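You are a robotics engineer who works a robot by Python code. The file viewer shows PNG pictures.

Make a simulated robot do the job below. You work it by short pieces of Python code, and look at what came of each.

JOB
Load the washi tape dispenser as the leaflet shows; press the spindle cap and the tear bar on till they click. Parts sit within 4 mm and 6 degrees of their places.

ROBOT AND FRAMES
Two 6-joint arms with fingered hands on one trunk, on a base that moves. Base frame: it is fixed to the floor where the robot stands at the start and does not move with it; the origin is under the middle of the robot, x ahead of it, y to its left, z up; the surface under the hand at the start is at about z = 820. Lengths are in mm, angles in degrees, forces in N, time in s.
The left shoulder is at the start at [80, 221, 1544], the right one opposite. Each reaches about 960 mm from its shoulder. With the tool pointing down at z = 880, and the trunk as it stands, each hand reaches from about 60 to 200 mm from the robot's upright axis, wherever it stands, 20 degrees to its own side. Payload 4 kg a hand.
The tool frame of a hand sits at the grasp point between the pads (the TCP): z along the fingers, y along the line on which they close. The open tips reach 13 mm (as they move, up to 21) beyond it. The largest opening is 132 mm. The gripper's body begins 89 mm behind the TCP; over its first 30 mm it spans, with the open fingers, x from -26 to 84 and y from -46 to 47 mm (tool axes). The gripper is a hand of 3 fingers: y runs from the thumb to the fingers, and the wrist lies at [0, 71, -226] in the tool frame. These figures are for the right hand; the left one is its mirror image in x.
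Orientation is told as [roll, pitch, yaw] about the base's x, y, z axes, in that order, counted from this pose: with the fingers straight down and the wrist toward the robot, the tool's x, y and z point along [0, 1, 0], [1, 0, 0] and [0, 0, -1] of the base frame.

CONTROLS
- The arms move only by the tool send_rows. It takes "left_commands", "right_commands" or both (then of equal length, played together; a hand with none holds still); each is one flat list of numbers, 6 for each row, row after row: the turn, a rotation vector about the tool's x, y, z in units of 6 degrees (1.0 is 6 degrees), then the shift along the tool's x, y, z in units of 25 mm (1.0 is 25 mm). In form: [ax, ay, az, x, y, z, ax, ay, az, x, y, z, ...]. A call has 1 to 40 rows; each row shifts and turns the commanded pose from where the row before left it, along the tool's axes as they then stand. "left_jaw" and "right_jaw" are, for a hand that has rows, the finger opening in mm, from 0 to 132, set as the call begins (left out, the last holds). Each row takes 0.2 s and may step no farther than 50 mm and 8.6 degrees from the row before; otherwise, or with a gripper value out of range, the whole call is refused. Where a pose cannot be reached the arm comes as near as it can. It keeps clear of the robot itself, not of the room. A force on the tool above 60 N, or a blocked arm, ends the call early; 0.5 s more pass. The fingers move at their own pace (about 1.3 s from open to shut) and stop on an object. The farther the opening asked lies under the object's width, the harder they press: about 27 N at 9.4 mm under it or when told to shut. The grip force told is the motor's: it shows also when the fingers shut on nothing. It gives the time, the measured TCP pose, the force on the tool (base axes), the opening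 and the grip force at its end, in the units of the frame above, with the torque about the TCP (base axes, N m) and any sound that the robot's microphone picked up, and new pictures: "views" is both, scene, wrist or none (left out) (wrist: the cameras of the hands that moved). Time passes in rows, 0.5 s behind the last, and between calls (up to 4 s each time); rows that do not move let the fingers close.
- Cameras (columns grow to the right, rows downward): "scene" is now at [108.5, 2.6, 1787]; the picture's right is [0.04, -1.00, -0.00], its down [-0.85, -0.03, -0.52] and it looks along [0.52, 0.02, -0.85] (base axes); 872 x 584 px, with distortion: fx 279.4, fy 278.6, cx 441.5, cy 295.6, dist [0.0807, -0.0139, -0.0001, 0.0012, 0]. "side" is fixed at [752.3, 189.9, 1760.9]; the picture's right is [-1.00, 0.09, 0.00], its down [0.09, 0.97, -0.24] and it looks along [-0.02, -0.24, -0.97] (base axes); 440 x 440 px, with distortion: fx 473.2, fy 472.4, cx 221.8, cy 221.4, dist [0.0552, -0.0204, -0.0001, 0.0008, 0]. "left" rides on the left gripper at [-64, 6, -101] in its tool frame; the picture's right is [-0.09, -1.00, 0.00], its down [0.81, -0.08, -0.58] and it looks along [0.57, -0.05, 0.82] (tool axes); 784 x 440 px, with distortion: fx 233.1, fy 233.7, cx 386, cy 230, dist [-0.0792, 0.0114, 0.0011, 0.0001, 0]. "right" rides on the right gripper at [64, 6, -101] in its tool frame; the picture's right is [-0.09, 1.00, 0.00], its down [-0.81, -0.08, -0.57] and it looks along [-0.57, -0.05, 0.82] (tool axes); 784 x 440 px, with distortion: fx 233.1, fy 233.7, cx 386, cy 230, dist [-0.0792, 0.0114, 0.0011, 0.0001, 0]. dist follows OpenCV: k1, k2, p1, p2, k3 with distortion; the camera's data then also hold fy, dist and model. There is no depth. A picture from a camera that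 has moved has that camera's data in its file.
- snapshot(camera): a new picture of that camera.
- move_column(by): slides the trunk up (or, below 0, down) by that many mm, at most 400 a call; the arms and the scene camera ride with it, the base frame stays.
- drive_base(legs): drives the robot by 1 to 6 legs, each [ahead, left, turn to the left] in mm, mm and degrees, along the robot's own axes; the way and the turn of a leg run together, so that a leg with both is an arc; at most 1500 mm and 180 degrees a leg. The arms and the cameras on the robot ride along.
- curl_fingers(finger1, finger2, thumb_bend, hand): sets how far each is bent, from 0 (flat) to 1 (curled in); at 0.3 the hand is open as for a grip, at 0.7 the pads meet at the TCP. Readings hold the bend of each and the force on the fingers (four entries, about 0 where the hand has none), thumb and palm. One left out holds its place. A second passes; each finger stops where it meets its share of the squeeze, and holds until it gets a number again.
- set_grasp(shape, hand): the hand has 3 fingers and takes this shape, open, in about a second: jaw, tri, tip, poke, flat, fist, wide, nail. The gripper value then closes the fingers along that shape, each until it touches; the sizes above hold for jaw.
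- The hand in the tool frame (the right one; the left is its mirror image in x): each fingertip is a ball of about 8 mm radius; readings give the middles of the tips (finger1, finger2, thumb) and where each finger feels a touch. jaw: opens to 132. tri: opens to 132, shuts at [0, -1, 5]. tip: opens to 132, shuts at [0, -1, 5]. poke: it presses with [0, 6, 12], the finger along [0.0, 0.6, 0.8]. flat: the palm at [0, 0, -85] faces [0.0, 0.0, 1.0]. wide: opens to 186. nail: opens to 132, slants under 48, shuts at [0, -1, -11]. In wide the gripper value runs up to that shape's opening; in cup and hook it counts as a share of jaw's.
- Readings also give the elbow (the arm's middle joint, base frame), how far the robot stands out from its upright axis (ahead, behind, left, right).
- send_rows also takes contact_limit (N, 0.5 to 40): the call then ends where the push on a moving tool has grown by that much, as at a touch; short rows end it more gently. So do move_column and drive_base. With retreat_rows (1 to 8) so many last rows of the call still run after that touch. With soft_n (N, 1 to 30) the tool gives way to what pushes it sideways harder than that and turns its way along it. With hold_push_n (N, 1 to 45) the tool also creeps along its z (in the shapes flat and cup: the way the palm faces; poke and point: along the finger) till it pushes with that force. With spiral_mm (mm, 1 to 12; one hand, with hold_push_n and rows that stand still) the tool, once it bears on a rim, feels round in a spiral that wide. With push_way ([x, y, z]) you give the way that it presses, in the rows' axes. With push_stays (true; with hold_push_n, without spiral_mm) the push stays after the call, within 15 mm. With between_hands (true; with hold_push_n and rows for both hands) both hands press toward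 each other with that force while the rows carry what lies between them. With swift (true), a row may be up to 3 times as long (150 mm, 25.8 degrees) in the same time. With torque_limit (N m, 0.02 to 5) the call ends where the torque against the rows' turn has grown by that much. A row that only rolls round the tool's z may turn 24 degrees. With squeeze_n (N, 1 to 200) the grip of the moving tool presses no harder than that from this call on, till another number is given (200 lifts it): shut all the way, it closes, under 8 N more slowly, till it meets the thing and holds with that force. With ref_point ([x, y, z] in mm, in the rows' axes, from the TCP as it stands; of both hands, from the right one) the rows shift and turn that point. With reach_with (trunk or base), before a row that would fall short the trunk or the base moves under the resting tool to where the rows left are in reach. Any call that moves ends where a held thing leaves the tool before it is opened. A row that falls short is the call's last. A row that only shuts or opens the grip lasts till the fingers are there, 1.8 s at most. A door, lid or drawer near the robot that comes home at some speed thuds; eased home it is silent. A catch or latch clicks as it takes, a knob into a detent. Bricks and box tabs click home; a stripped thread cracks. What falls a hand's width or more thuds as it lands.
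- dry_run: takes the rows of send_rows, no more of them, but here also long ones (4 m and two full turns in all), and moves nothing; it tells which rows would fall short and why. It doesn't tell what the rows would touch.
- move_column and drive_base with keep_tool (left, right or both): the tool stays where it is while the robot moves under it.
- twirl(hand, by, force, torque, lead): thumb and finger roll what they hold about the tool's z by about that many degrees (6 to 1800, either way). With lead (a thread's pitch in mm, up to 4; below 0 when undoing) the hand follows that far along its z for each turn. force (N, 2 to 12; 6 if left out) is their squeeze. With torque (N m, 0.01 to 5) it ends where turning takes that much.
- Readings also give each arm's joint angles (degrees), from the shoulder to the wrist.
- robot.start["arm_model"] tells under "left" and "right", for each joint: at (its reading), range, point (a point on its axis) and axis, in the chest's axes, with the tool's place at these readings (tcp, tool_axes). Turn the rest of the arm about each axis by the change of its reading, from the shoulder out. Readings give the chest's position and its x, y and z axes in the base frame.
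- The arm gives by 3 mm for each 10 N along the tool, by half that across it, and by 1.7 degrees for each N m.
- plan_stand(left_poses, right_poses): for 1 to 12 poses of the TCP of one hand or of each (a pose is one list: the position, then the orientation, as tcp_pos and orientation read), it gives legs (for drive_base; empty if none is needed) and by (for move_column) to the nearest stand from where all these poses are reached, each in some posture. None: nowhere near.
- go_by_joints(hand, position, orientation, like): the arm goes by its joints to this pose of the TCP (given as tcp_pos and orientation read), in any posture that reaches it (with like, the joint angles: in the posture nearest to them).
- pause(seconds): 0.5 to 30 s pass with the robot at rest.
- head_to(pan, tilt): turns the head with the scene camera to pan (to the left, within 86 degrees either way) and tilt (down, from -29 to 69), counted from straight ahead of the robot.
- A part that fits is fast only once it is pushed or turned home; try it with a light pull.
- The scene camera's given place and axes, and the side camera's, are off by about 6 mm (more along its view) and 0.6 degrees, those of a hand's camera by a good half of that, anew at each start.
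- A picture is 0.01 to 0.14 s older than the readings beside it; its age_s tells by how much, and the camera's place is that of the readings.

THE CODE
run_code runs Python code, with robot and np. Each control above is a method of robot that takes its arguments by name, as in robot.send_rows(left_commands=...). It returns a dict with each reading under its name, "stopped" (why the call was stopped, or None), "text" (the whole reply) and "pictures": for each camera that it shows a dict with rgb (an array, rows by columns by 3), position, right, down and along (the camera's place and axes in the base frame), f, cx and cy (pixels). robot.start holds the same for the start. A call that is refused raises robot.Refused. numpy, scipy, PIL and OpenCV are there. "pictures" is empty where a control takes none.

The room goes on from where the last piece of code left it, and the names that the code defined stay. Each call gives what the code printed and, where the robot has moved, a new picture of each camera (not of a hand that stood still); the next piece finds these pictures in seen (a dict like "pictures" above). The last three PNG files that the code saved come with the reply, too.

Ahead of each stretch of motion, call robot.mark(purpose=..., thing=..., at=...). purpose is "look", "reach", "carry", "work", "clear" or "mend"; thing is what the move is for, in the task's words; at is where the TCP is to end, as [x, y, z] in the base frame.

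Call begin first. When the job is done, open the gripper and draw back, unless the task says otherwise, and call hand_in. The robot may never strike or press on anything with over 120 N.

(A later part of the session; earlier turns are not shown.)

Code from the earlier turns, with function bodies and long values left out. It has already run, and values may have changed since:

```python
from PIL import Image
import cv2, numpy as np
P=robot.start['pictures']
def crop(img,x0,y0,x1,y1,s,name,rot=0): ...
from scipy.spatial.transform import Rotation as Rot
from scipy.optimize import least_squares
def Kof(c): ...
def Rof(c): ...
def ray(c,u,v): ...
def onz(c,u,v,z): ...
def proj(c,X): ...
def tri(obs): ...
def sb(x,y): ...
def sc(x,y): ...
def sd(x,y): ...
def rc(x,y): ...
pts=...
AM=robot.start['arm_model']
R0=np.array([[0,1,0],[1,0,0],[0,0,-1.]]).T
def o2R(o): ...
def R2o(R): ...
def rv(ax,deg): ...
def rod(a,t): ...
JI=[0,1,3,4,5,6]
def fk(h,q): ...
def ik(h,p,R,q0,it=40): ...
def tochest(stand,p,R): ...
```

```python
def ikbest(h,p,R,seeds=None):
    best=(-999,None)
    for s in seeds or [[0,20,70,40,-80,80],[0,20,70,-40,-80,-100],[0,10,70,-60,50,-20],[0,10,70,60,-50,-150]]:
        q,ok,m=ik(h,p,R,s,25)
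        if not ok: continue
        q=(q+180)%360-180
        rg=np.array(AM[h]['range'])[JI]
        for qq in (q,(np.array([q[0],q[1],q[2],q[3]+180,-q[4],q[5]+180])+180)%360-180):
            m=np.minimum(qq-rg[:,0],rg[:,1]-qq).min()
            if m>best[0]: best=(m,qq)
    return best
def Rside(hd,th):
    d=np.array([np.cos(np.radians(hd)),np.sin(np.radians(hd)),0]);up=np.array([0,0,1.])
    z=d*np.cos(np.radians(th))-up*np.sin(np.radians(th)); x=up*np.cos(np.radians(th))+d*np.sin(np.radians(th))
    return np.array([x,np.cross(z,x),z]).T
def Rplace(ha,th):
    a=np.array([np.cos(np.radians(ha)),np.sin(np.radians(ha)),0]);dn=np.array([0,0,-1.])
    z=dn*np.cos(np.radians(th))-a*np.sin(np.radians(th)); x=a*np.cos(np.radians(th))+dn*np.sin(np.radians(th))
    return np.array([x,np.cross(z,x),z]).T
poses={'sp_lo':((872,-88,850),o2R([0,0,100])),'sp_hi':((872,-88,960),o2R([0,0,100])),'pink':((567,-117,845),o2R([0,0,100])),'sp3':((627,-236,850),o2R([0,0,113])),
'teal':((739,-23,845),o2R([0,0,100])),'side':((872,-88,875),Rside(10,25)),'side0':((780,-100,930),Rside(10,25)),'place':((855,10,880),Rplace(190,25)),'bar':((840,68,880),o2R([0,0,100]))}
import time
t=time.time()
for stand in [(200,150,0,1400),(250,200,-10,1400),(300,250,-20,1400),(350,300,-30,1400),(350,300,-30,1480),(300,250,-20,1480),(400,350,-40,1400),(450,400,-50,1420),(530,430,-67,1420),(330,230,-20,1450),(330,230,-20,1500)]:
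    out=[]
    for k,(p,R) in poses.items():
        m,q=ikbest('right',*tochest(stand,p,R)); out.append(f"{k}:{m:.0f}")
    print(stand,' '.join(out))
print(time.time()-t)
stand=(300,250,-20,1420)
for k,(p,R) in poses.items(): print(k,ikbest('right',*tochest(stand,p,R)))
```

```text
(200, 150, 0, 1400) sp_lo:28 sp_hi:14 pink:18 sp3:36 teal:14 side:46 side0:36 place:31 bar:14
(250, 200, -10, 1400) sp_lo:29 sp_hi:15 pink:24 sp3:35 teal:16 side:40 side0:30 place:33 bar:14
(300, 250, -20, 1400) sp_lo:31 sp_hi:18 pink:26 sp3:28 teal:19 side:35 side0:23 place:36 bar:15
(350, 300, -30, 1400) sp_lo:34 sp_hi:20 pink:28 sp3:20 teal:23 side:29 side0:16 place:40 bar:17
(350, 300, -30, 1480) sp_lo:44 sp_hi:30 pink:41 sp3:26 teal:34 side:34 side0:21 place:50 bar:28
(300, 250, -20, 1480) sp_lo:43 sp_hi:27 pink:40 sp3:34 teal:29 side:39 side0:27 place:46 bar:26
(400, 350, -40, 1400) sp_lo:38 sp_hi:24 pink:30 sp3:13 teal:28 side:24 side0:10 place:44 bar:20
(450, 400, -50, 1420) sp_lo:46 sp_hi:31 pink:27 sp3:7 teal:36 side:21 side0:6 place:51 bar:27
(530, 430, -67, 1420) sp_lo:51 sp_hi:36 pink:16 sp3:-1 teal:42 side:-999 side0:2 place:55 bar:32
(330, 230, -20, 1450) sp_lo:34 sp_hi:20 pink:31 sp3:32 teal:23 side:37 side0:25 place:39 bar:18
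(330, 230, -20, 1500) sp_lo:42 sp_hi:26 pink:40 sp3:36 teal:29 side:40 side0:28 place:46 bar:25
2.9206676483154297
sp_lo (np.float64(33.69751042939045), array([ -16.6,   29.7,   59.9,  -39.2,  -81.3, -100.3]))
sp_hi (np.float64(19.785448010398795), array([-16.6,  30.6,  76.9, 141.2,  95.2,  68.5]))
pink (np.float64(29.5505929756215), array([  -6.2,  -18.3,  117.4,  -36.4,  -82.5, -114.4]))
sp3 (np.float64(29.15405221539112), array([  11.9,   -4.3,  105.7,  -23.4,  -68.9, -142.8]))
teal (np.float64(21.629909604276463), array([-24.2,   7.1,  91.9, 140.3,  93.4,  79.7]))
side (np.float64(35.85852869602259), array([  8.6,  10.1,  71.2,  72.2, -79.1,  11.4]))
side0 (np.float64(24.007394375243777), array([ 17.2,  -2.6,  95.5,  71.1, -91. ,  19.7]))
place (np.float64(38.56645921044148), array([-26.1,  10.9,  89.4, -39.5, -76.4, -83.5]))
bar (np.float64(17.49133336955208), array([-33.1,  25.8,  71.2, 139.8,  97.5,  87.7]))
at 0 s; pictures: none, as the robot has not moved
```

```python
poses['purple']=((665,-94,845),o2R([0,0,70])); poses['purple_hi']=((665,-94,960),o2R([0,0,70]))
for stand in [(300,250,-20,1542),(330,250,-25,1542),(330,250,-25,1500),(300,230,-20,1490),(300,230,-25,1490)]:
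    out=[]
    for k,(p,R) in poses.items():
        m,q=ikbest('right',*tochest(stand,p,R)); out.append(f"{k}:{m:.0f}")
    print(stand,' '.join(out))
print('table corner',onz(P['left'],247,163,830),onz(P['left'],180,15,830),onz(P['scene'],384,210,830),onz(P['scene'],483,185,830))
print('wall base', [onz(P['left'],*uv,0) for uv in [(405,112),(440,280),(465,390)]],[onz(P['left'],*uv,80) for uv in [(394,115),(428,280)]])
def pose(r,h='right'): return np.array(r[h+'_tcp_pos'],float),o2R(r[h+'_orientation'])
def mkrows(p0,Q0,wps,step=30.,astep=7.):
    rows=[];p,Q=p0.copy(),Q0.copy()
    for w in wps:
        p1=np.array(w[0],float);Q1=Q if w[1] is None else w[1]; st=w[2] if len(w)>2 else step
        r=Rot.from_matrix(Q.T@Q1).as_rotvec()
        n=int(max(1,np.ceil(np.linalg.norm(p1-p)/st),np.ceil(np.degrees(np.linalg.norm(r))/astep)))
        d=(p1-p)/n
        for i in range(n):
            rows.append(np.r_[np.degrees(r/n)/6,Q.T@d/25]); Q=Q@Rot.from_rotvec(r/n).as_matrix()
        p=p1
    return rows
flat=lambda rows:[float(x) for r in rows for x in r]
st=(310,240,-22)
pc=rv([0,0,1],-st[2])@(np.array([665,-94,975.])-[st[0],st[1],0]);print(pc)
p0,Q0=pose(robot.start)
rows=mkrows(p0,Q0,[(pc,o2R([0,0,92]))])
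d=robot.dry_run(right_commands=flat(rows));print(len(rows),d)
print(robot.plan_stand(right_poses=[list(map(float,p))+list(map(float,R2o(R))) for p,R in poses.values()]))
```

```text
(300, 250, -20, 1542) sp_lo:-999 sp_hi:35 pink:48 sp3:40 teal:38 side:17 side0:31 place:54 bar:36 purple:24 purple_hi:9
(330, 250, -25, 1542) sp_lo:-999 sp_hi:35 pink:49 sp3:38 teal:38 side:25 side0:30 place:54 bar:35 purple:24 purple_hi:9
(330, 250, -25, 1500) sp_lo:40 sp_hi:29 pink:42 sp3:34 teal:32 side:40 side0:27 place:48 bar:28 purple:19 purple_hi:4
(300, 230, -20, 1490) sp_lo:40 sp_hi:27 pink:39 sp3:38 teal:29 side:42 side0:30 place:46 bar:26 purple:15 purple_hi:1
(300, 230, -25, 1490) sp_lo:26 sp_hi:29 pink:38 sp3:39 teal:30 side:43 side0:32 place:47 bar:29 purple:16 purple_hi:1
table corner [1145.8  338.9  830. ] [1258.7   89.9  830. ] [1176.4  327.6  830. ] [1382.2 -162.2  830. ]
wall base [array([1167.3,  314.4,    0. ]), array([ 780.7, 1224.7,    0. ]), array([ 277.3, 2313.1,    0. ])] [array([1184.2,  323.6,   80. ]), array([ 841.1, 1187.5,   80. ])]
[ 454.3 -176.7  975. ]
14 {'stopped': None, 'text': 'right hand would fall short: row 1, 2, 3, 4, 5, 6, 7, 8, 9, 10, 12 (row 1: joint 5 at its end (1 is at the shoulder); short by 14.0 mm and 6.0 degrees; another posture of the arm reaches the last pose; with reach_with the robot looks for a place from which the rows are in reach)\nright fingertips at the last pose, as now bent (base frame): [[437.0, -102.0, 971.0], [461.0, -102.0, 971.0], [454.0, -251.0, 972.0]]', 'right hand would fall short': 'row 1, 2, 3, 4, 5, 6, 7, 8, 9, 10, 12 (row 1: joint 5 at its end (1 is at the shoulder); short by 14.0 mm and 6.0 degrees; another posture of the arm reaches the last pose; with reach_with the robot looks for a place from which the rows are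 in reach)', 'right fingertips at the last pose, as now bent (base frame)': [[437.0, -102.0, 971.0], [461.0, -102.0, 971.0], [454.0, -251.0, 972.0]], 'pictures': {}}
{'stopped': None, 'text': 'legs: [[300.0, 300.0, 0.0], [0.0, 0.0, 15.0]]\nby: -100.0', 'legs': [[300.0, 300.0, 0.0], [0.0, 0.0, 15.0]], 'by': -100.0, 'pictures': {}}
at 0 s; pictures: scene, side
```

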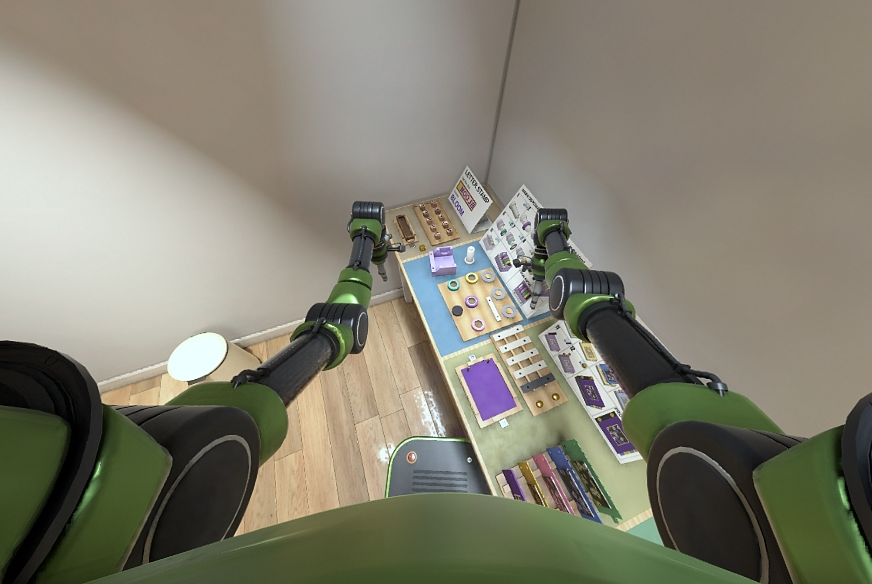

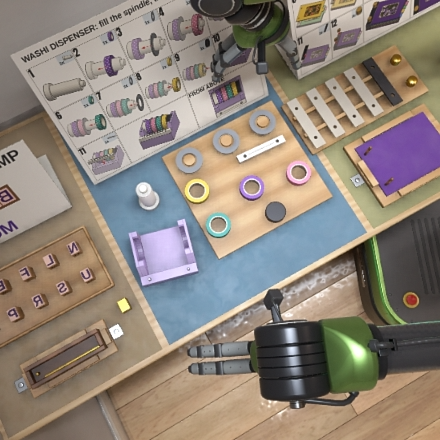

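```python
rows=mkrows(p0,Q0,[((665,-94,980),o2R([0,0,78]))])
d=robot.dry_run(right_commands=flat(rows));print(len(rows),d['text'])
for f in np.linspace(0,1,5):
    print(ikbest('right',*tochest((310*f,240*f,-22*f,1542),(665,-94,980),o2R([0,0,78]))))
```

```text
12 every row is in reach
right fingertips at the last pose, as now bent (base frame): [[666.0, -18.0, 976.0], [689.0, -23.0, 976.0], [646.0, -166.0, 977.0]]
(np.float64(18.168463277513382), array([-18.1,  49.4,  25.8, -34. , -96.8, -57.5]))
(np.float64(7.265689956497454), array([ -20.2,   29.8,   61.2,  -37. , -107.7,  -69.7]))
(np.float64(5.03717248031991), array([ -21.1,   17.9,   79.5,  -39.2, -110. ,  -77.7]))
(np.float64(6.310059353696374), array([-20.4,   8.2,  92.7, 139.4, 108.7,  95. ]))
(np.float64(10.552454273252636), array([ -17.4,   -0.2,  102.6,  -41.1, -104.4,  -92.6]))
at 0 s; pictures: scene, side
```

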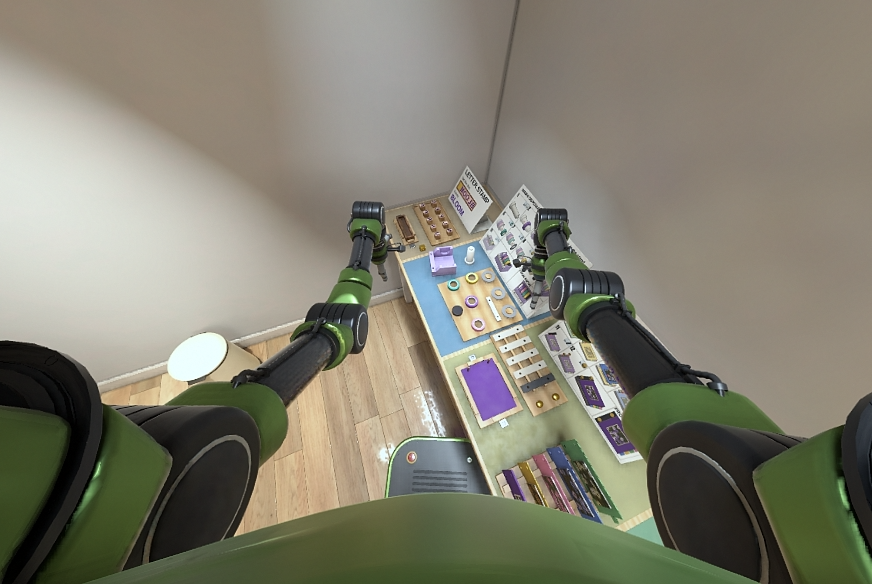

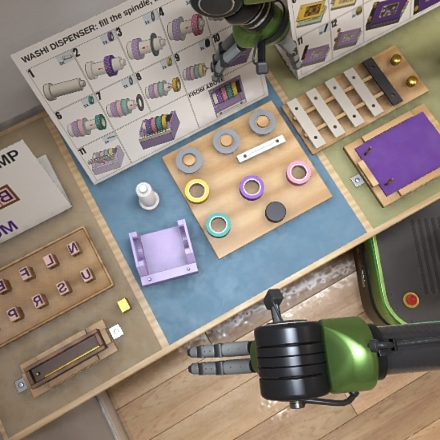

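```python
LOG=[]
last=robot.start
def show(r):
    print('t',r['time'],'stop',r['stopped'],'| pos',r['right_tcp_pos'],'ori',r['right_orientation'],'F',r['right_force'],'T',r['right_torque'],'w',r['right_width'],'gf',r['right_gripper_force'])
    print('  tips',r['right_fingertips'],'ff',r['right_finger forces'],'q',r['right_joint angles'],'chest',r['chest position'])
    known=set(robot.start.keys())
    for k in r:
        if k not in known: print('  +',k,':',r[k])
def rec(r,name):
    global last
    last=r; LOG.append((name,r)); show(r); return r
def go(wps,name='',jaw=None,step=30.,astep=7.,still=0,views='both',**kw):
    p,Q=pose(last)
    rows=mkrows(p,Q,wps,step,astep)+[np.zeros(6)]*still
    if jaw is not None: kw['right_jaw']=jaw
    return rec(robot.send_rows(right_commands=flat(rows),views=views,**kw),name)
robot.mark(purpose='reach',thing='purple tape roll',at=[665,-94,845])
r=go([((665,-94,980),o2R([0,0,78]))],'hover0',jaw=70)
```

```text
t 3.0 stop None | pos [664.6, -91.1, 980.0] ori [-0.1, 0.2, 78.1] F [0.5, 0.2, 0.4] T [0.01, 0.0, -0.02] w 69.3 gf 0.1
  tips [[12.1, 42.9, 4.0], [-11.9, 42.5, 4.8], [0.0, -44.3, 4.0]] ff [0.1, 0.1, 0.0, 0.0, 0.1, 0.0] q [-18.5, 46.7, 0.0, 31.6, -34.4, -99.3, -58.7] chest [6.2, 1.0, 1543.8]
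  + right joints allow a turn about the tool's z of : [10.0, -100.0]
at 3 s; pictures: scene, right, side
```

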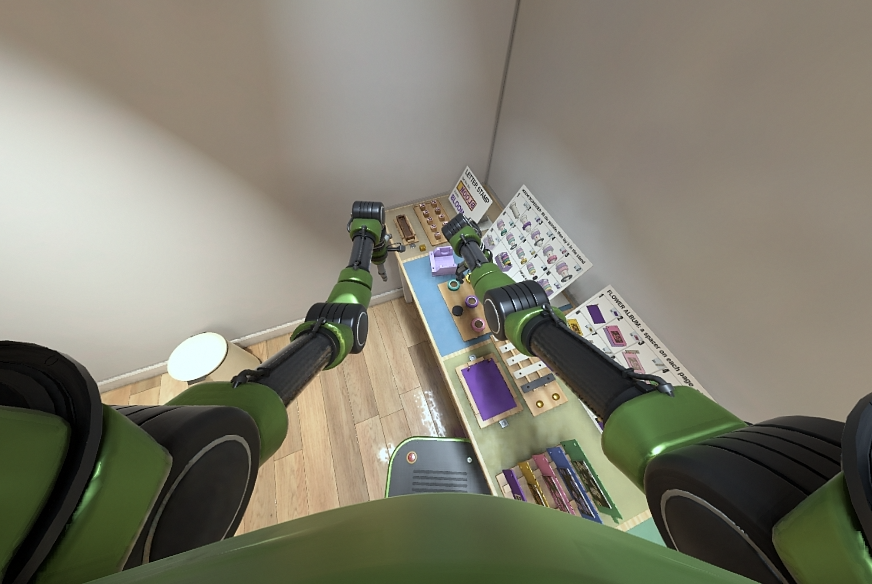

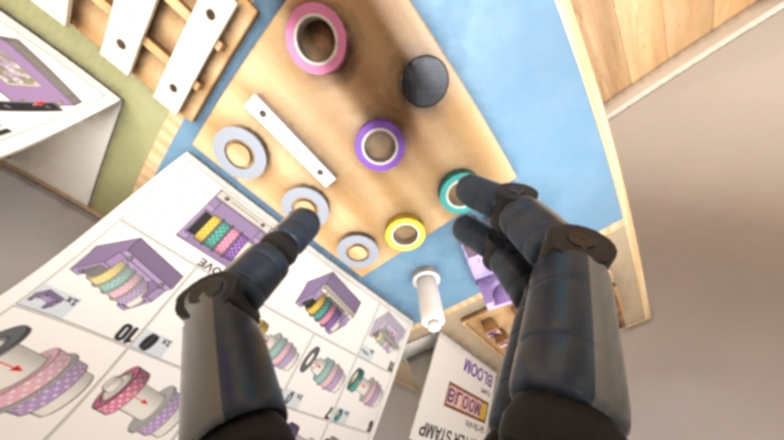

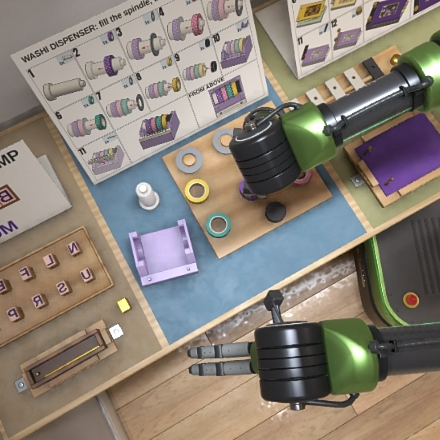

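```python
V={}
V['s0']=P['right']; V['h0']=r['pictures']['right']; V['side0']=P['side']; V['scene0']=P['scene']; V['side1']=r['pictures']['side']; V['scene1']=r['pictures']['scene']
crop(V['side1']['rgb'],100,0,290,130,7,'a.png')
robot.mark(purpose='reach',thing='purple tape roll (base to the work stand)',at=[665,-94,845])
r=rec(robot.drive_base(legs=[[290,265,-22]],keep_tool='right'),'drive')
print(r['robot x, y, heading'],r['left_tcp_pos'])
```

```text
Traceback (most recent call last):
  File "code9", line 3, in <module>
    V['s0']=P['right']; V['h0']=r['pictures']['right']; V['side0']=P['side']; V['scene0']=P['scene']; V['side1']=r['pictures']['side']; V['scene1']=r['pictures']['scene']
                                                                                                                 ~~~~~~~~~~~~~^^^^^^^^
KeyError: 'side'
at 3 s; pictures: none, as the robot has not moved
```

```python
V['side1']=seen['side']; V['scene1']=seen['scene']
crop(V['side1']['rgb'],100,0,290,130,7,'a.png')
robot.mark(purpose='reach',thing='purple tape roll (base to the work stand)',at=[665,-94,845])
r=rec(robot.drive_base(legs=[[290,265,-22]],keep_tool='right'),'drive')
print(r['robot x, y, heading'],r['left_tcp_pos'])
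```

```text
t 11.2 stop None | pos [660.8, -91.6, 980.9] ori [0.0, 0.1, 78.0] F [0.3, 0.6, -0.4] T [-0.02, 0.01, 0.0] w 69.3 gf 0.0
  tips [[12.1, 42.9, 4.0], [-11.9, 42.5, 4.8], [0.0, -44.3, 4.0]] ff [0.0, 0.1, 0.1, 0.0, 0.0, 0.0] q [-23.4, -4.5, 0.0, 107.5, -41.4, -108.5, -88.2] chest [335.9, 203.5, 1544.1]
[332.4, 208.3, -22.1] [1089.6, 136.6, 1014.0]
at 11 s; pictures: scene, left, side, a.png
```

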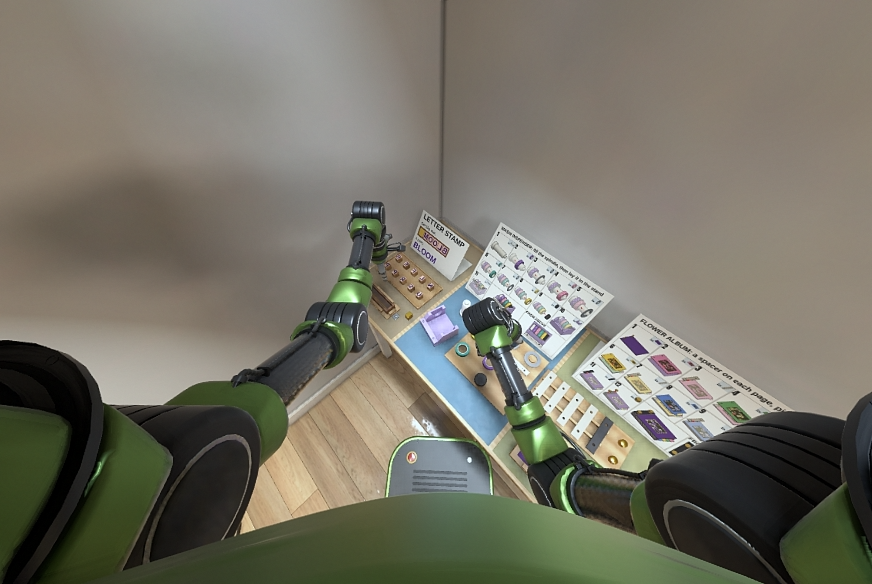

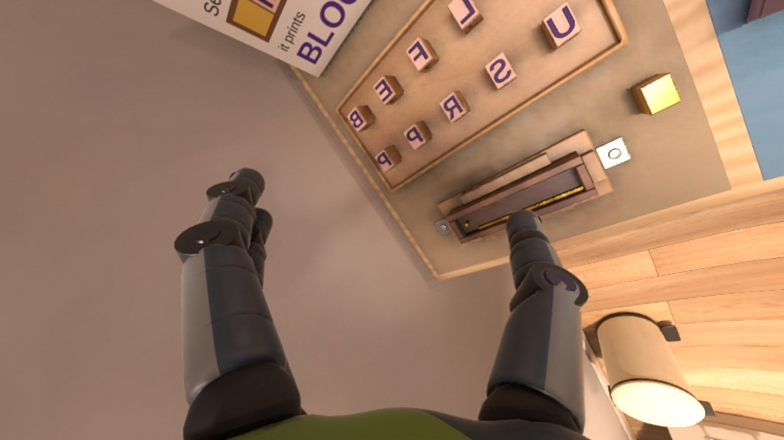

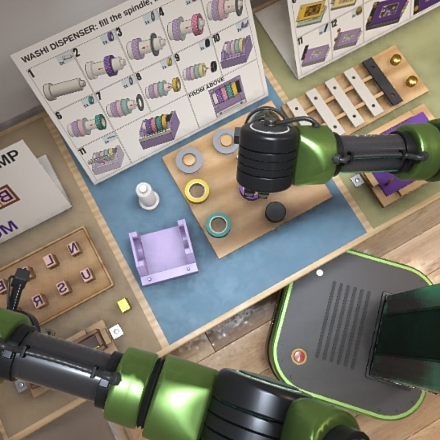

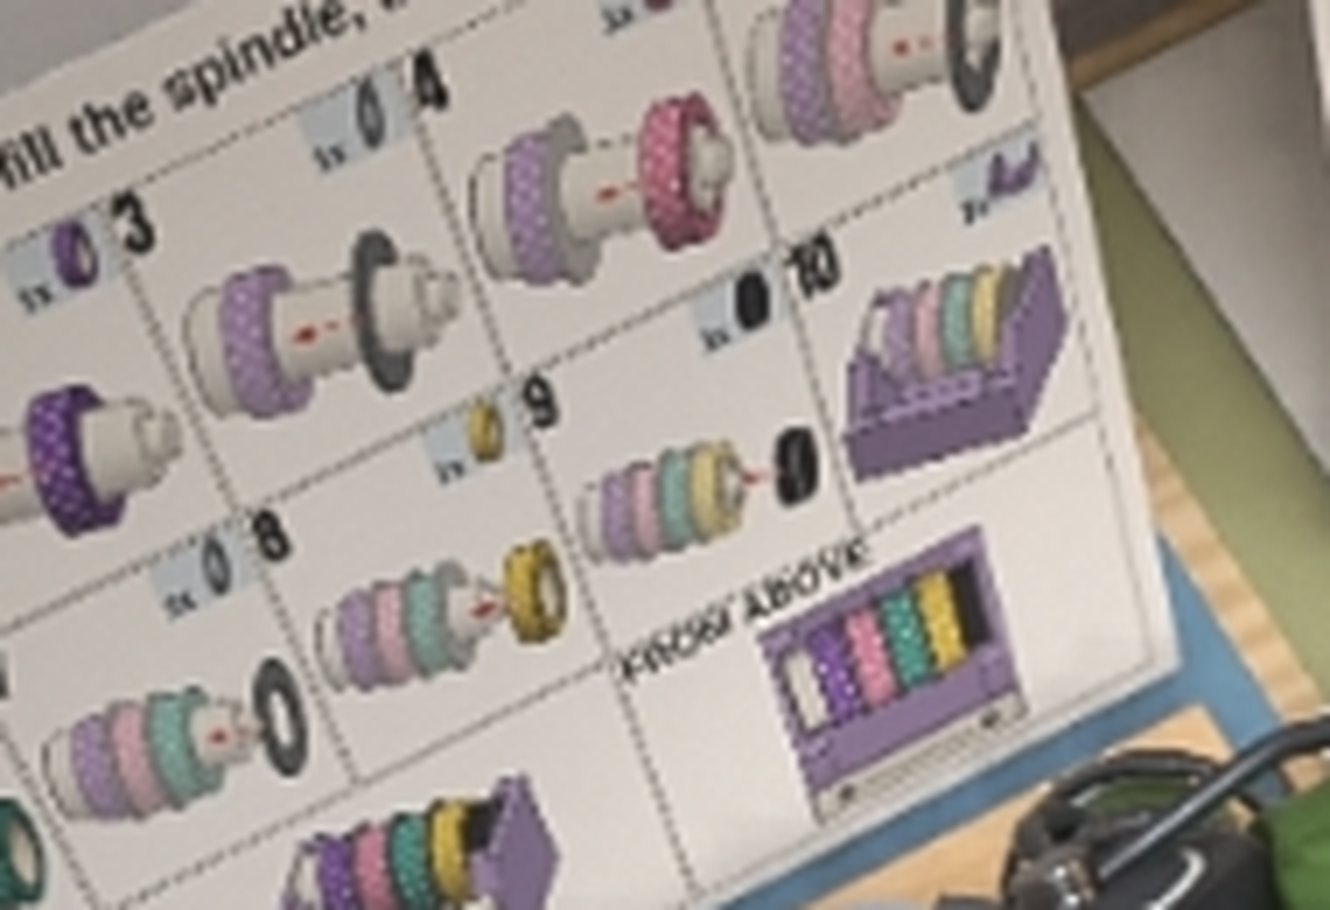

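```python
V['scene2']=seen['scene']
for z in [1544,1510,1495,1480]:
    stand=(332,208,-22.1,z);out=[]
    for k,(p,R) in poses.items():
        m,q=ikbest('right',*tochest(stand,p,R)); out.append(f"{k}:{m:.0f}")
    print(stand,' '.join(out))
crop(V['scene2']['rgb'],410,210,630,400,6,'a.png')
crop(V['h0']['rgb'],200,0,520,340,4,'b.png')
```

```text
(332, 208, -22.1, 1544) sp_lo:27 sp_hi:31 pink:44 sp3:44 teal:34 side:39 side0:34 place:50 bar:32 purple:21 purple_hi:5
(332, 208, -22.1, 1510) sp_lo:43 sp_hi:26 pink:40 sp3:41 teal:29 side:44 side0:32 place:45 bar:26 purple:16 purple_hi:1
(332, 208, -22.1, 1495) sp_lo:40 sp_hi:24 pink:38 sp3:40 teal:27 side:43 side0:31 place:44 bar:24 purple:14 purple_hi:-1
(332, 208, -22.1, 1480) sp_lo:37 sp_hi:22 pink:36 sp3:38 teal:25 side:42 side0:30 place:42 bar:21 purple:12 purple_hi:-3
at 11 s; pictures: a.png, b.png
```

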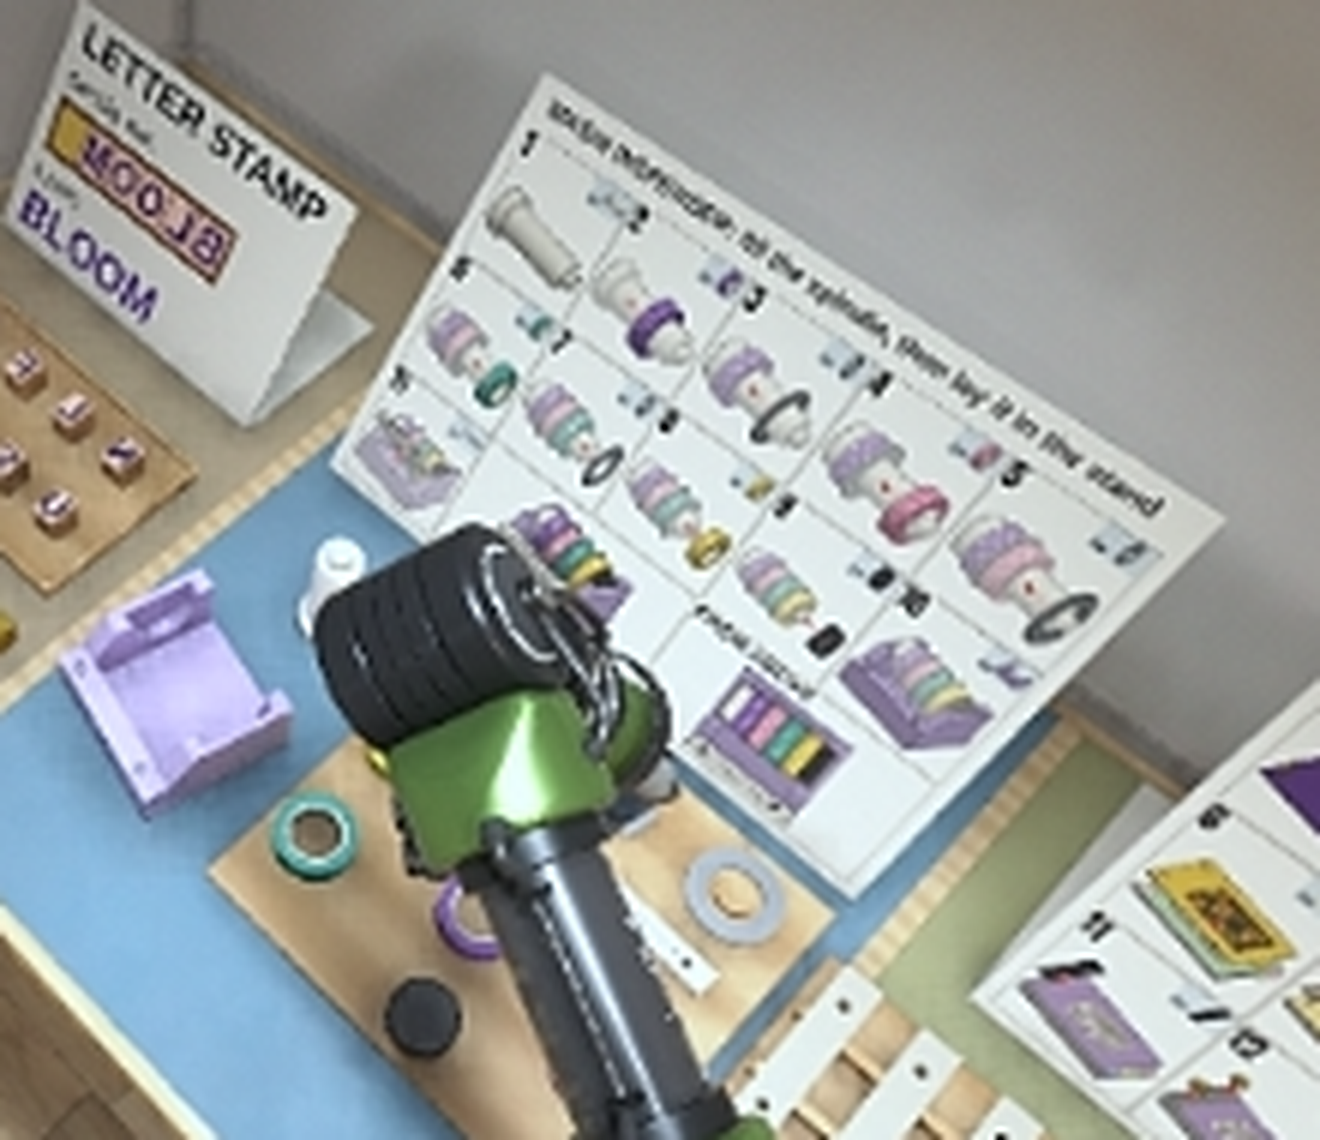

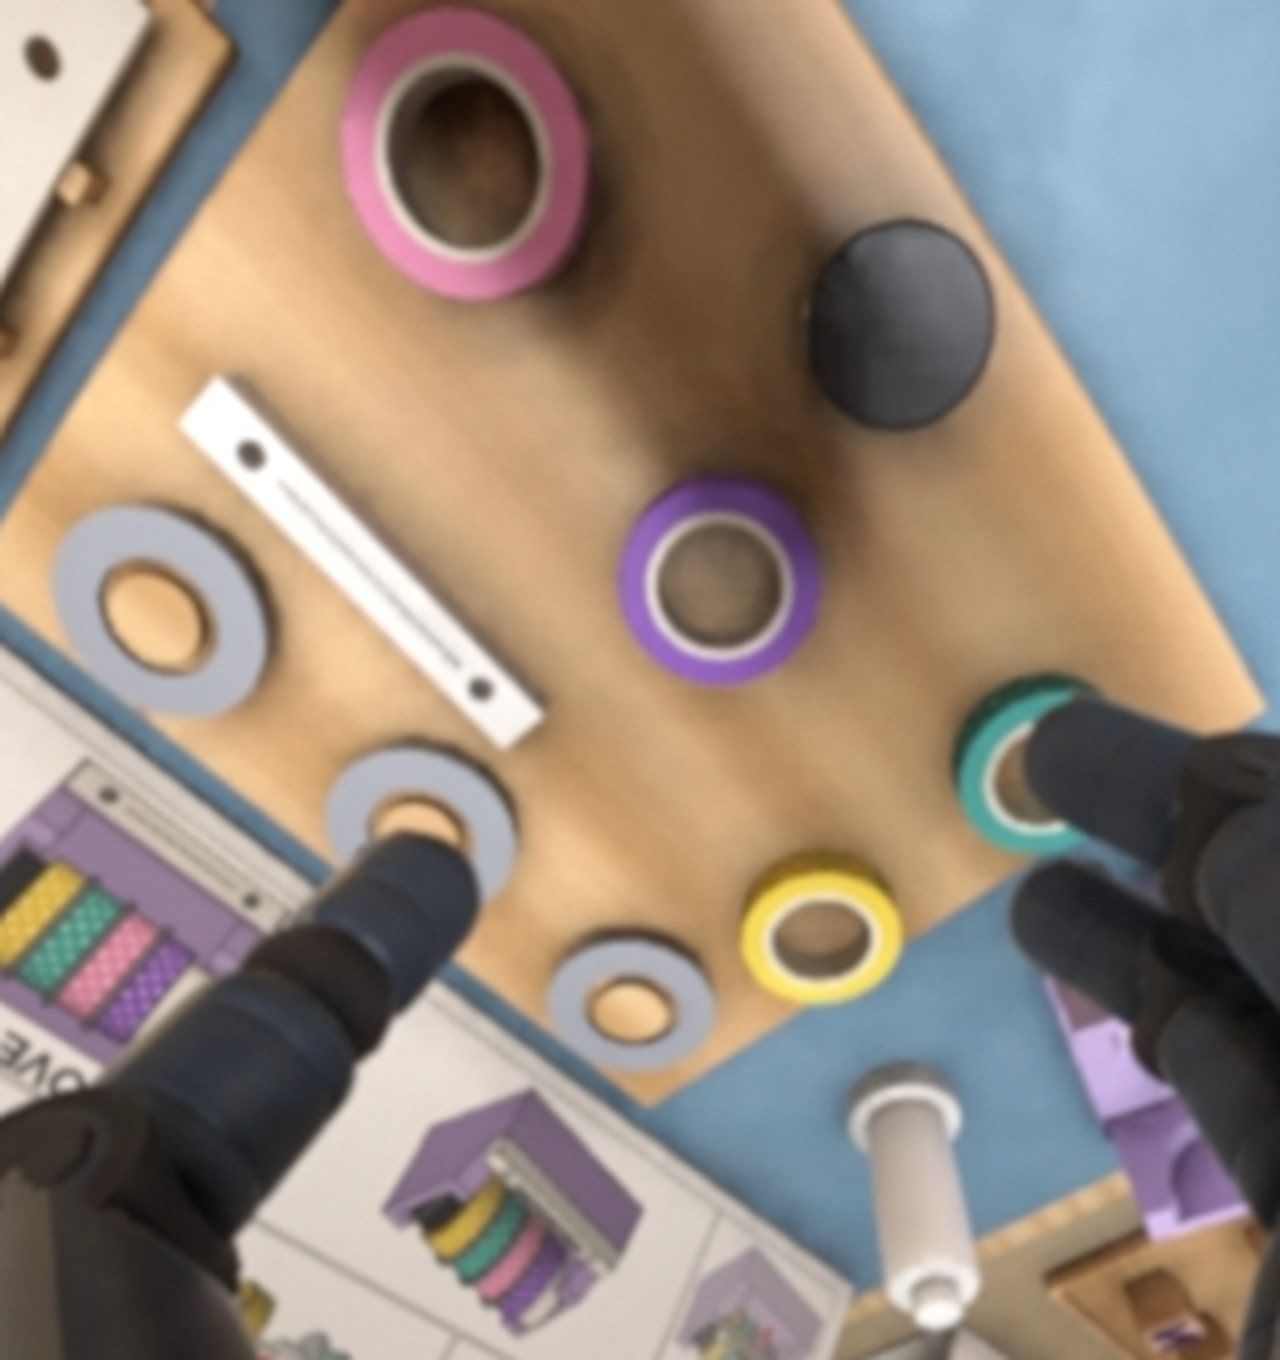

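```python
def hb(x,y): return (V['h0'],200+x/4-.5,y/4-.5)
def s2(x,y): return (V['scene2'],410+x/6-.5,210+y/6-.5)
ob={'sp1':[hb(631,1006)],'sp2':[hb(420,835)],'sp3':[hb(160,613),s2(733,892)],'yellow':[hb(821,937)],'teal':[s2(315,832)],'purple':[hb(720,586)],'pink':[hb(463,157)],'cap':[hb(903,326),s2(423,1016)],
'spindletop':[hb(937,1309),s2(341,556)],'h1':[hb(481,689)],'h2':[hb(251,455),s2(686,962)],'tray0':[hb(648,1106)],'tray3':[hb(1266,710),s2(208,872)],'tray1':[s2(835,914)],'pinL':[s2(84,665)],'pinR':[s2(139,770)],'leafBL':[hb(853,1285),s2(329,466)],'leafBR':[s2(856,897)],'leafTL':[s2(546,72)]}
for k in ob: pts[k]=pts[k][:3] if k in('sp2','sp3','h2','tray0','tray1','leafBR') else pts[k][:2]; pts[k]=pts[k]+ob[k]
def camkind(c): return {233.1:'hand',473.2:'side',279.4:'scene'}[c['f']]
def adj(c,x):
    R=Rof(c); d=dict(c); d['position']=np.array(c['position'])+R.T@x[:3]
    R2=Rot.from_rotvec(np.radians(x[3:6])).as_matrix()@R
    d['right'],d['down'],d['along']=R2; return d
keys=list(pts); X0=np.array([tri(pts[k])[0] for k in keys])
def res(x):
    off={'hand':x[0:6],'side':x[6:12],'scene':x[12:18]};X=x[18:].reshape(-1,3);o=[]
    for k,p in zip(keys,X):
        for c,u,v in pts[k]:
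            o+=list((proj(adj(c,off[camkind(c)]),p)[0]-[u,v])/0.4)
    o+=list(x[0:6]/[2,2,3,.3,.3,.3])+list(x[6:12]/[4,4,6,.5,.5,.5])+list(x[12:18]/[4,4,6,.5,.5,.5])
    return np.array(o)
s=least_squares(res,np.r_[np.zeros(18),X0.ravel()],loss='soft_l1')
np.set_printoptions(precision=2)
print(s.x[:18].reshape(3,6),np.sqrt(np.mean(s.fun**2)))
C=np.linalg.inv(s.jac.T@s.jac);sg=np.sqrt(np.diag(C))
for i,k in enumerate(keys): print(k,s.x[18+3*i:21+3*i],sg[18+3*i:21+3*i])
EST={k:s.x[18+3*i:21+3*i] for i,k in enumerate(keys)}; OFF={'hand':s.x[0:6],'side':s.x[6:12],'scene':s.x[12:18]}
```

```text
[[ 0.23 -0.08  2.61  0.2  -0.05  0.14]
 [ 0.78  0.42 -6.93  0.05 -0.05 -0.18]
 [ 0.07 -0.41 -2.91  0.25 -0.44 -0.04]] 0.5071647112432286
sp1 [ 786.09 -171.19  842.21] [1.27 1.06 3.55]
sp2 [ 705.19 -205.9   844.57] [0.87 0.64 3.38]
sp3 [ 624.99 -241.13  843.57] [0.55 0.61 3.38]
yellow [ 775.23 -103.09  844.7 ] [1.24 0.93 3.53]
teal [738.56 -27.68 847.39] [1.14 1.19 4.15]
purple [663.05 -99.88 845.63] [0.83 0.74 3.77]
pink [ 564.04 -122.4   846.44] [0.63 0.8  3.78]
cap [620.84 -44.27 843.82] [0.67 0.68 3.55]
spindletop [874.48 -95.02 914.68] [1.44 1.11 3.32]
h1 [ 669.72 -168.74  845.04] [0.83 1.07 3.79]
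h2 [ 599.35 -196.87  842.67] [0.46 0.39 3.3 ]
pinL [879.49  70.16 864.81] [1.74 1.51 4.77]
pinR [804.26  58.13 864.1 ] [1.44 1.35 4.27]
tray0 [ 842.77 -187.82  831.3 ] [1.58 1.   3.46]
tray1 [ 597.83 -296.09  830.89] [0.69 1.07 3.9 ]
tray2 [499.75 -68.77 832.76] [1.01 1.26 3.94]
tray3 [743.63  38.54 831.43] [1.19 1.12 3.5 ]
standBL [912.01 -19.45 879.38] [1.78 1.55 4.65]
standBR [802.13 -33.93 895.63] [1.34 1.41 4.29]
leafTL [1044.58 -277.55 1089.73] [2.58 2.41 4.15]
leafBL [ 983.86 -140.09  829.48] [1.92 1.46 3.92]
leafBR [ 602.86 -310.13  830.12] [0.73 1.22 4.04]
at 11 s; pictures: none, as the robot has not moved
```

```python
V['h1']=robot.snapshot(camera='right')['pictures']['right']
robot.mark(purpose='reach',thing='purple tape roll',at=[663,-100,845])
r=go([((663,-100,890),o2R([0,0,72]))],'hover1',jaw=68)
V['h2']=r['pictures']['right']
crop(V['h2']['rgb'],200,0,560,380,4,'b.png')
```

```text
t 13.1 stop None | pos [662.1, -100.4, 890.4] ori [0.1, 0.2, 72.1] F [0.9, -0.3, -0.7] T [-0.02, -0.01, 0.03] w 68.0 gf 0.1
  tips [[12.3, 42.2, 4.8], [-12.2, 42.3, 5.4], [-0.6, -43.4, 3.8]] ff [0.0, 0.0, 0.0, 0.0, 0.0, 0.0] q [-21.8, -2.9, 0.0, 90.7, -38.6, -99.6, -74.9] chest [335.9, 203.2, 1544.1]
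  + right joints allow a turn about the tool's z of : [30.0, -90.0]
at 13 s; pictures: scene, right, side, b.png
```

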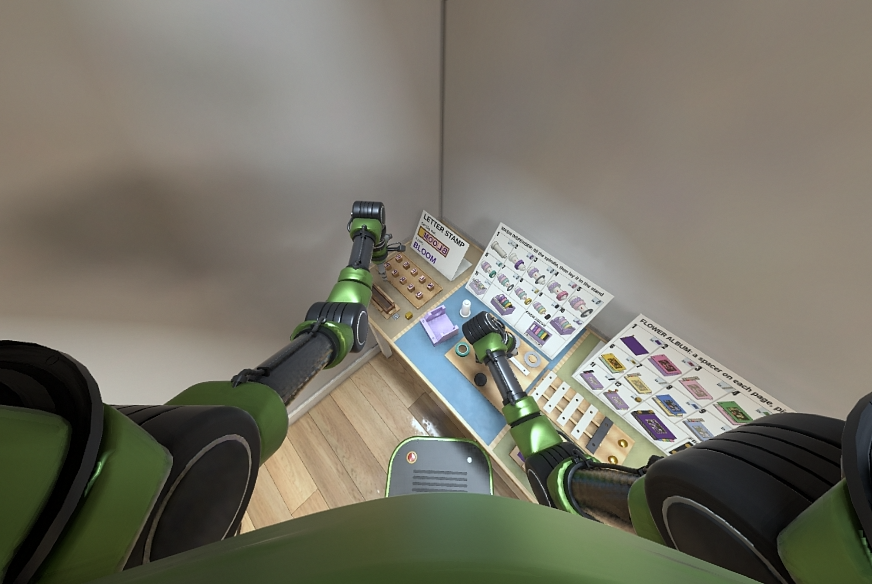

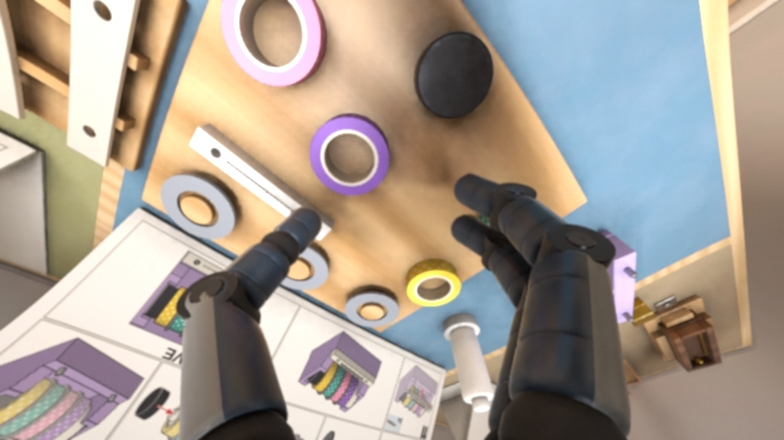

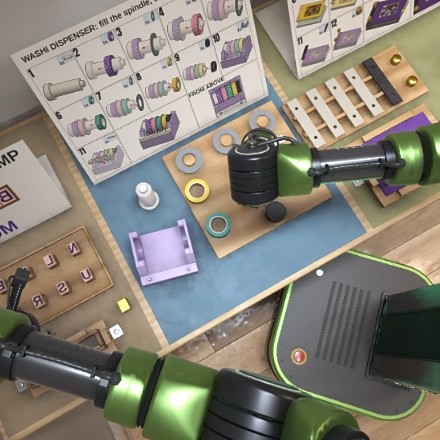

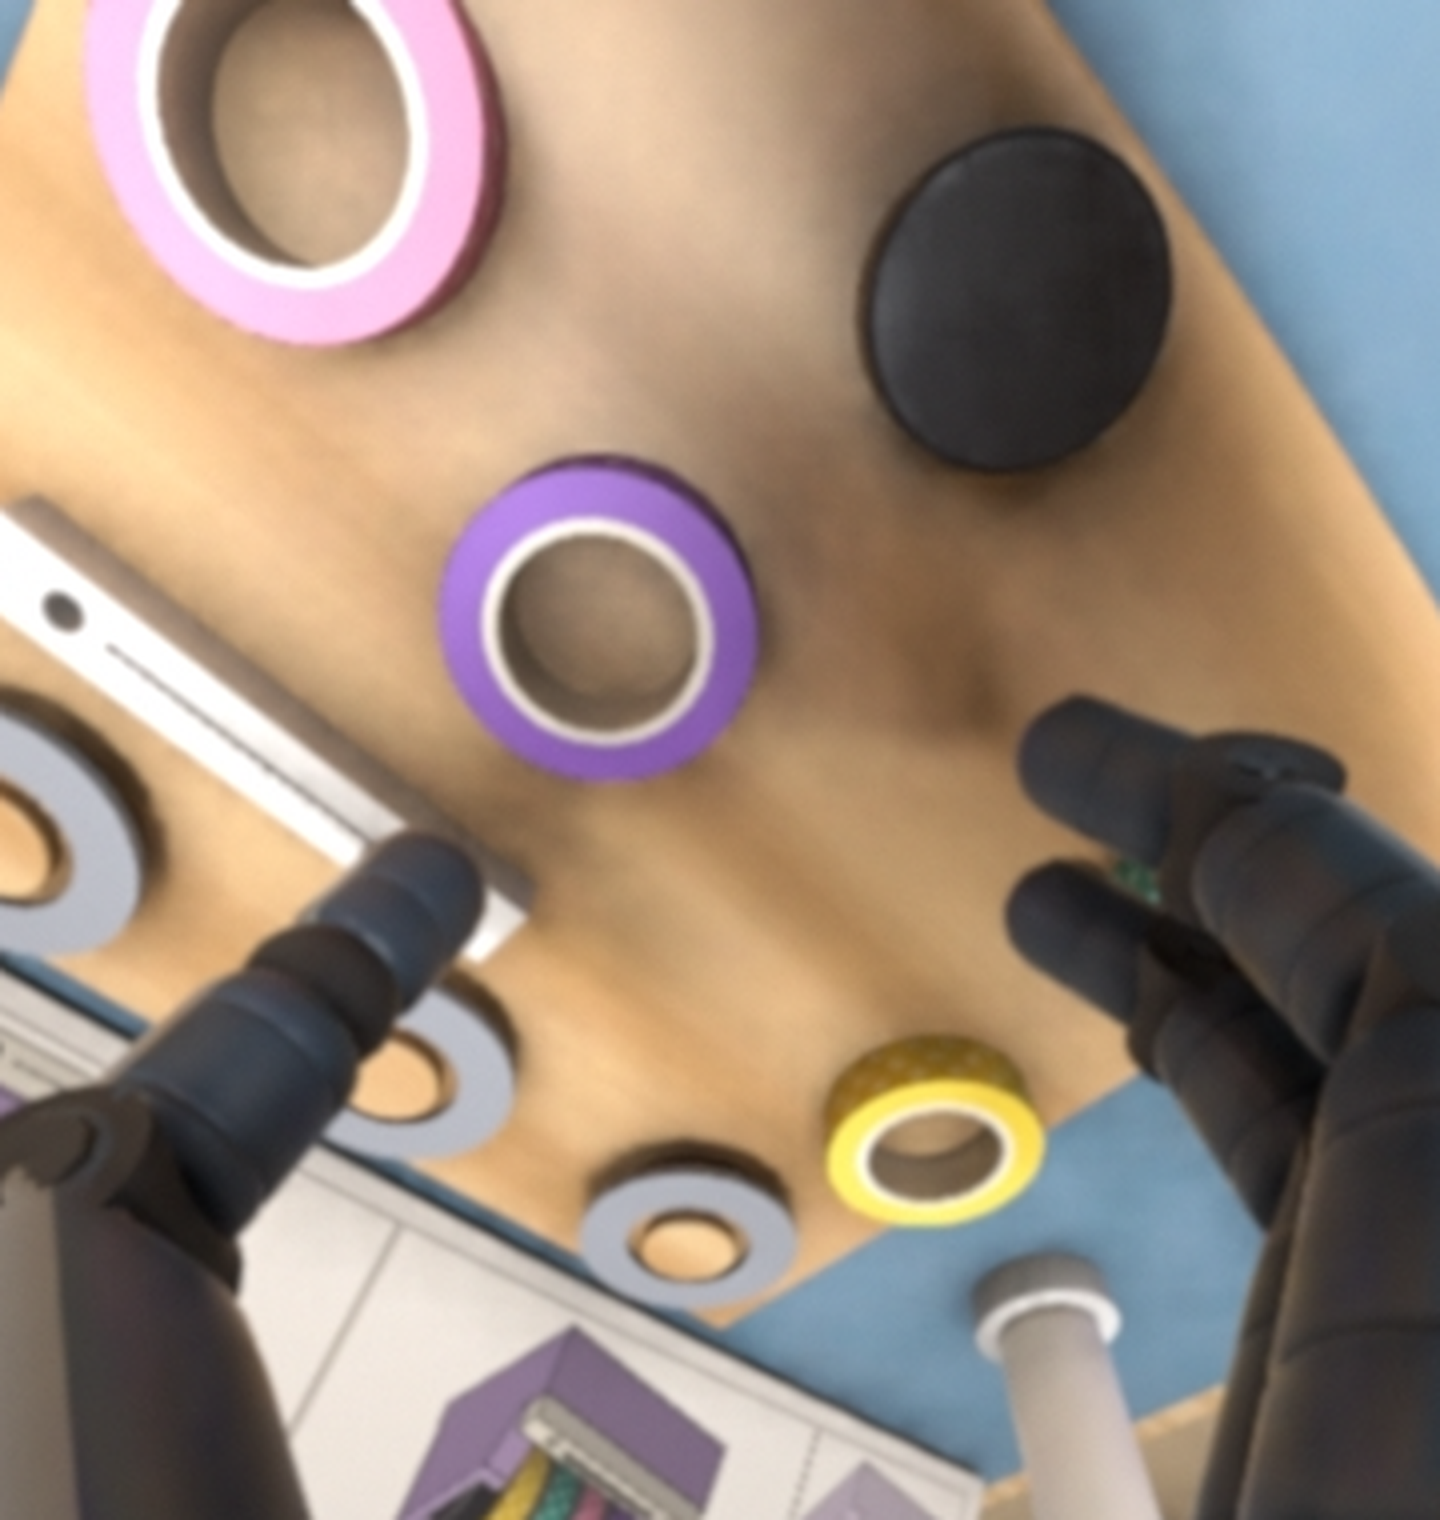

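```python
for n in ['h0','h1','h2']:
    c=adj(V[n],OFF['hand']); print(n,V[n]['position'],proj(c,EST['purple']),proj(c,EST['yellow']),proj(c,EST['cap']))
c=adj(V['h2'],OFF['hand'])
for k,(x,y) in {'purple':(597,631),'yellow':(936,1152),'cap':(1020,300),'sp1':(689,1240),'h2':(62,610)}.items(): print(k,onz(c,200+x/4-.5,y/4-.5,EST[k][2]),EST[k])
Image.fromarray(np.vstack([V['h0']['rgb'],V['h1']['rgb']])).resize((1176,1320),Image.LANCZOS).save('a.png')
```

```text
h0 [ 602.   -73.5 1081.6] [[379.46 146.08]] [[404.72 233.9 ]] [[425.23  81.1 ]]
h1 [ 599.2  -72.6 1082.3] [[379.54 149.56]] [[404.95 236.01]] [[424.56  85.43]]
h2 [603.7 -75.7 992.2] [[387.9  181.54]] [[431.44 287.06]] [[452.58  76.77]]
purple [ 638.31 -116.12  845.63] [663.05 -99.88 845.63]
yellow [ 776.59 -101.48  844.7 ] [ 775.23 -103.09  844.7 ]
cap [620.17 -43.01 843.82] [620.84 -44.27 843.82]
sp1 [ 787.45 -170.15  842.21] [ 786.09 -171.19  842.21]
h2 [ 599.46 -196.    842.67] [ 599.35 -196.87  842.67]
at 13 s; pictures: a.png
```

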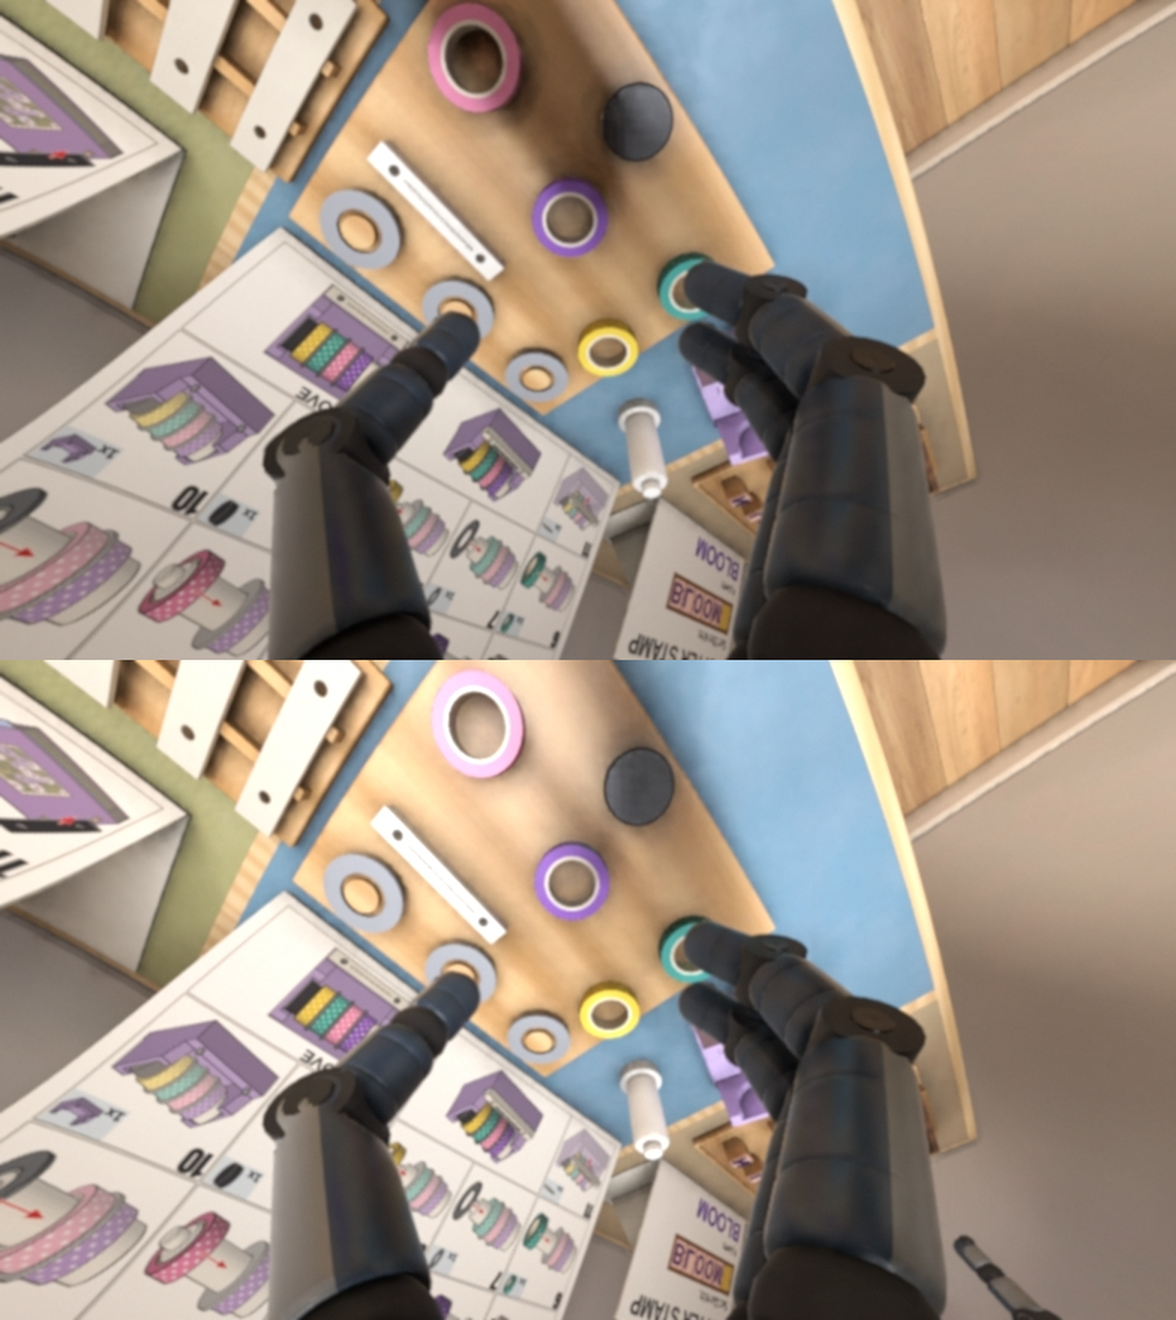

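```python
V['h3']=robot.snapshot(camera='right')['pictures']['right']
Image.fromarray(np.vstack([V['h2']['rgb'],V['h3']['rgb']])).resize((1176,1320),Image.LANCZOS).save('a.png')
print(V['h2']['age_s'],V['h3']['age_s'],V['h3']['position'])
```

```text
0.033 0.033 [603.7 -75.7 992.2]
at 13 s; pictures: a.png
```

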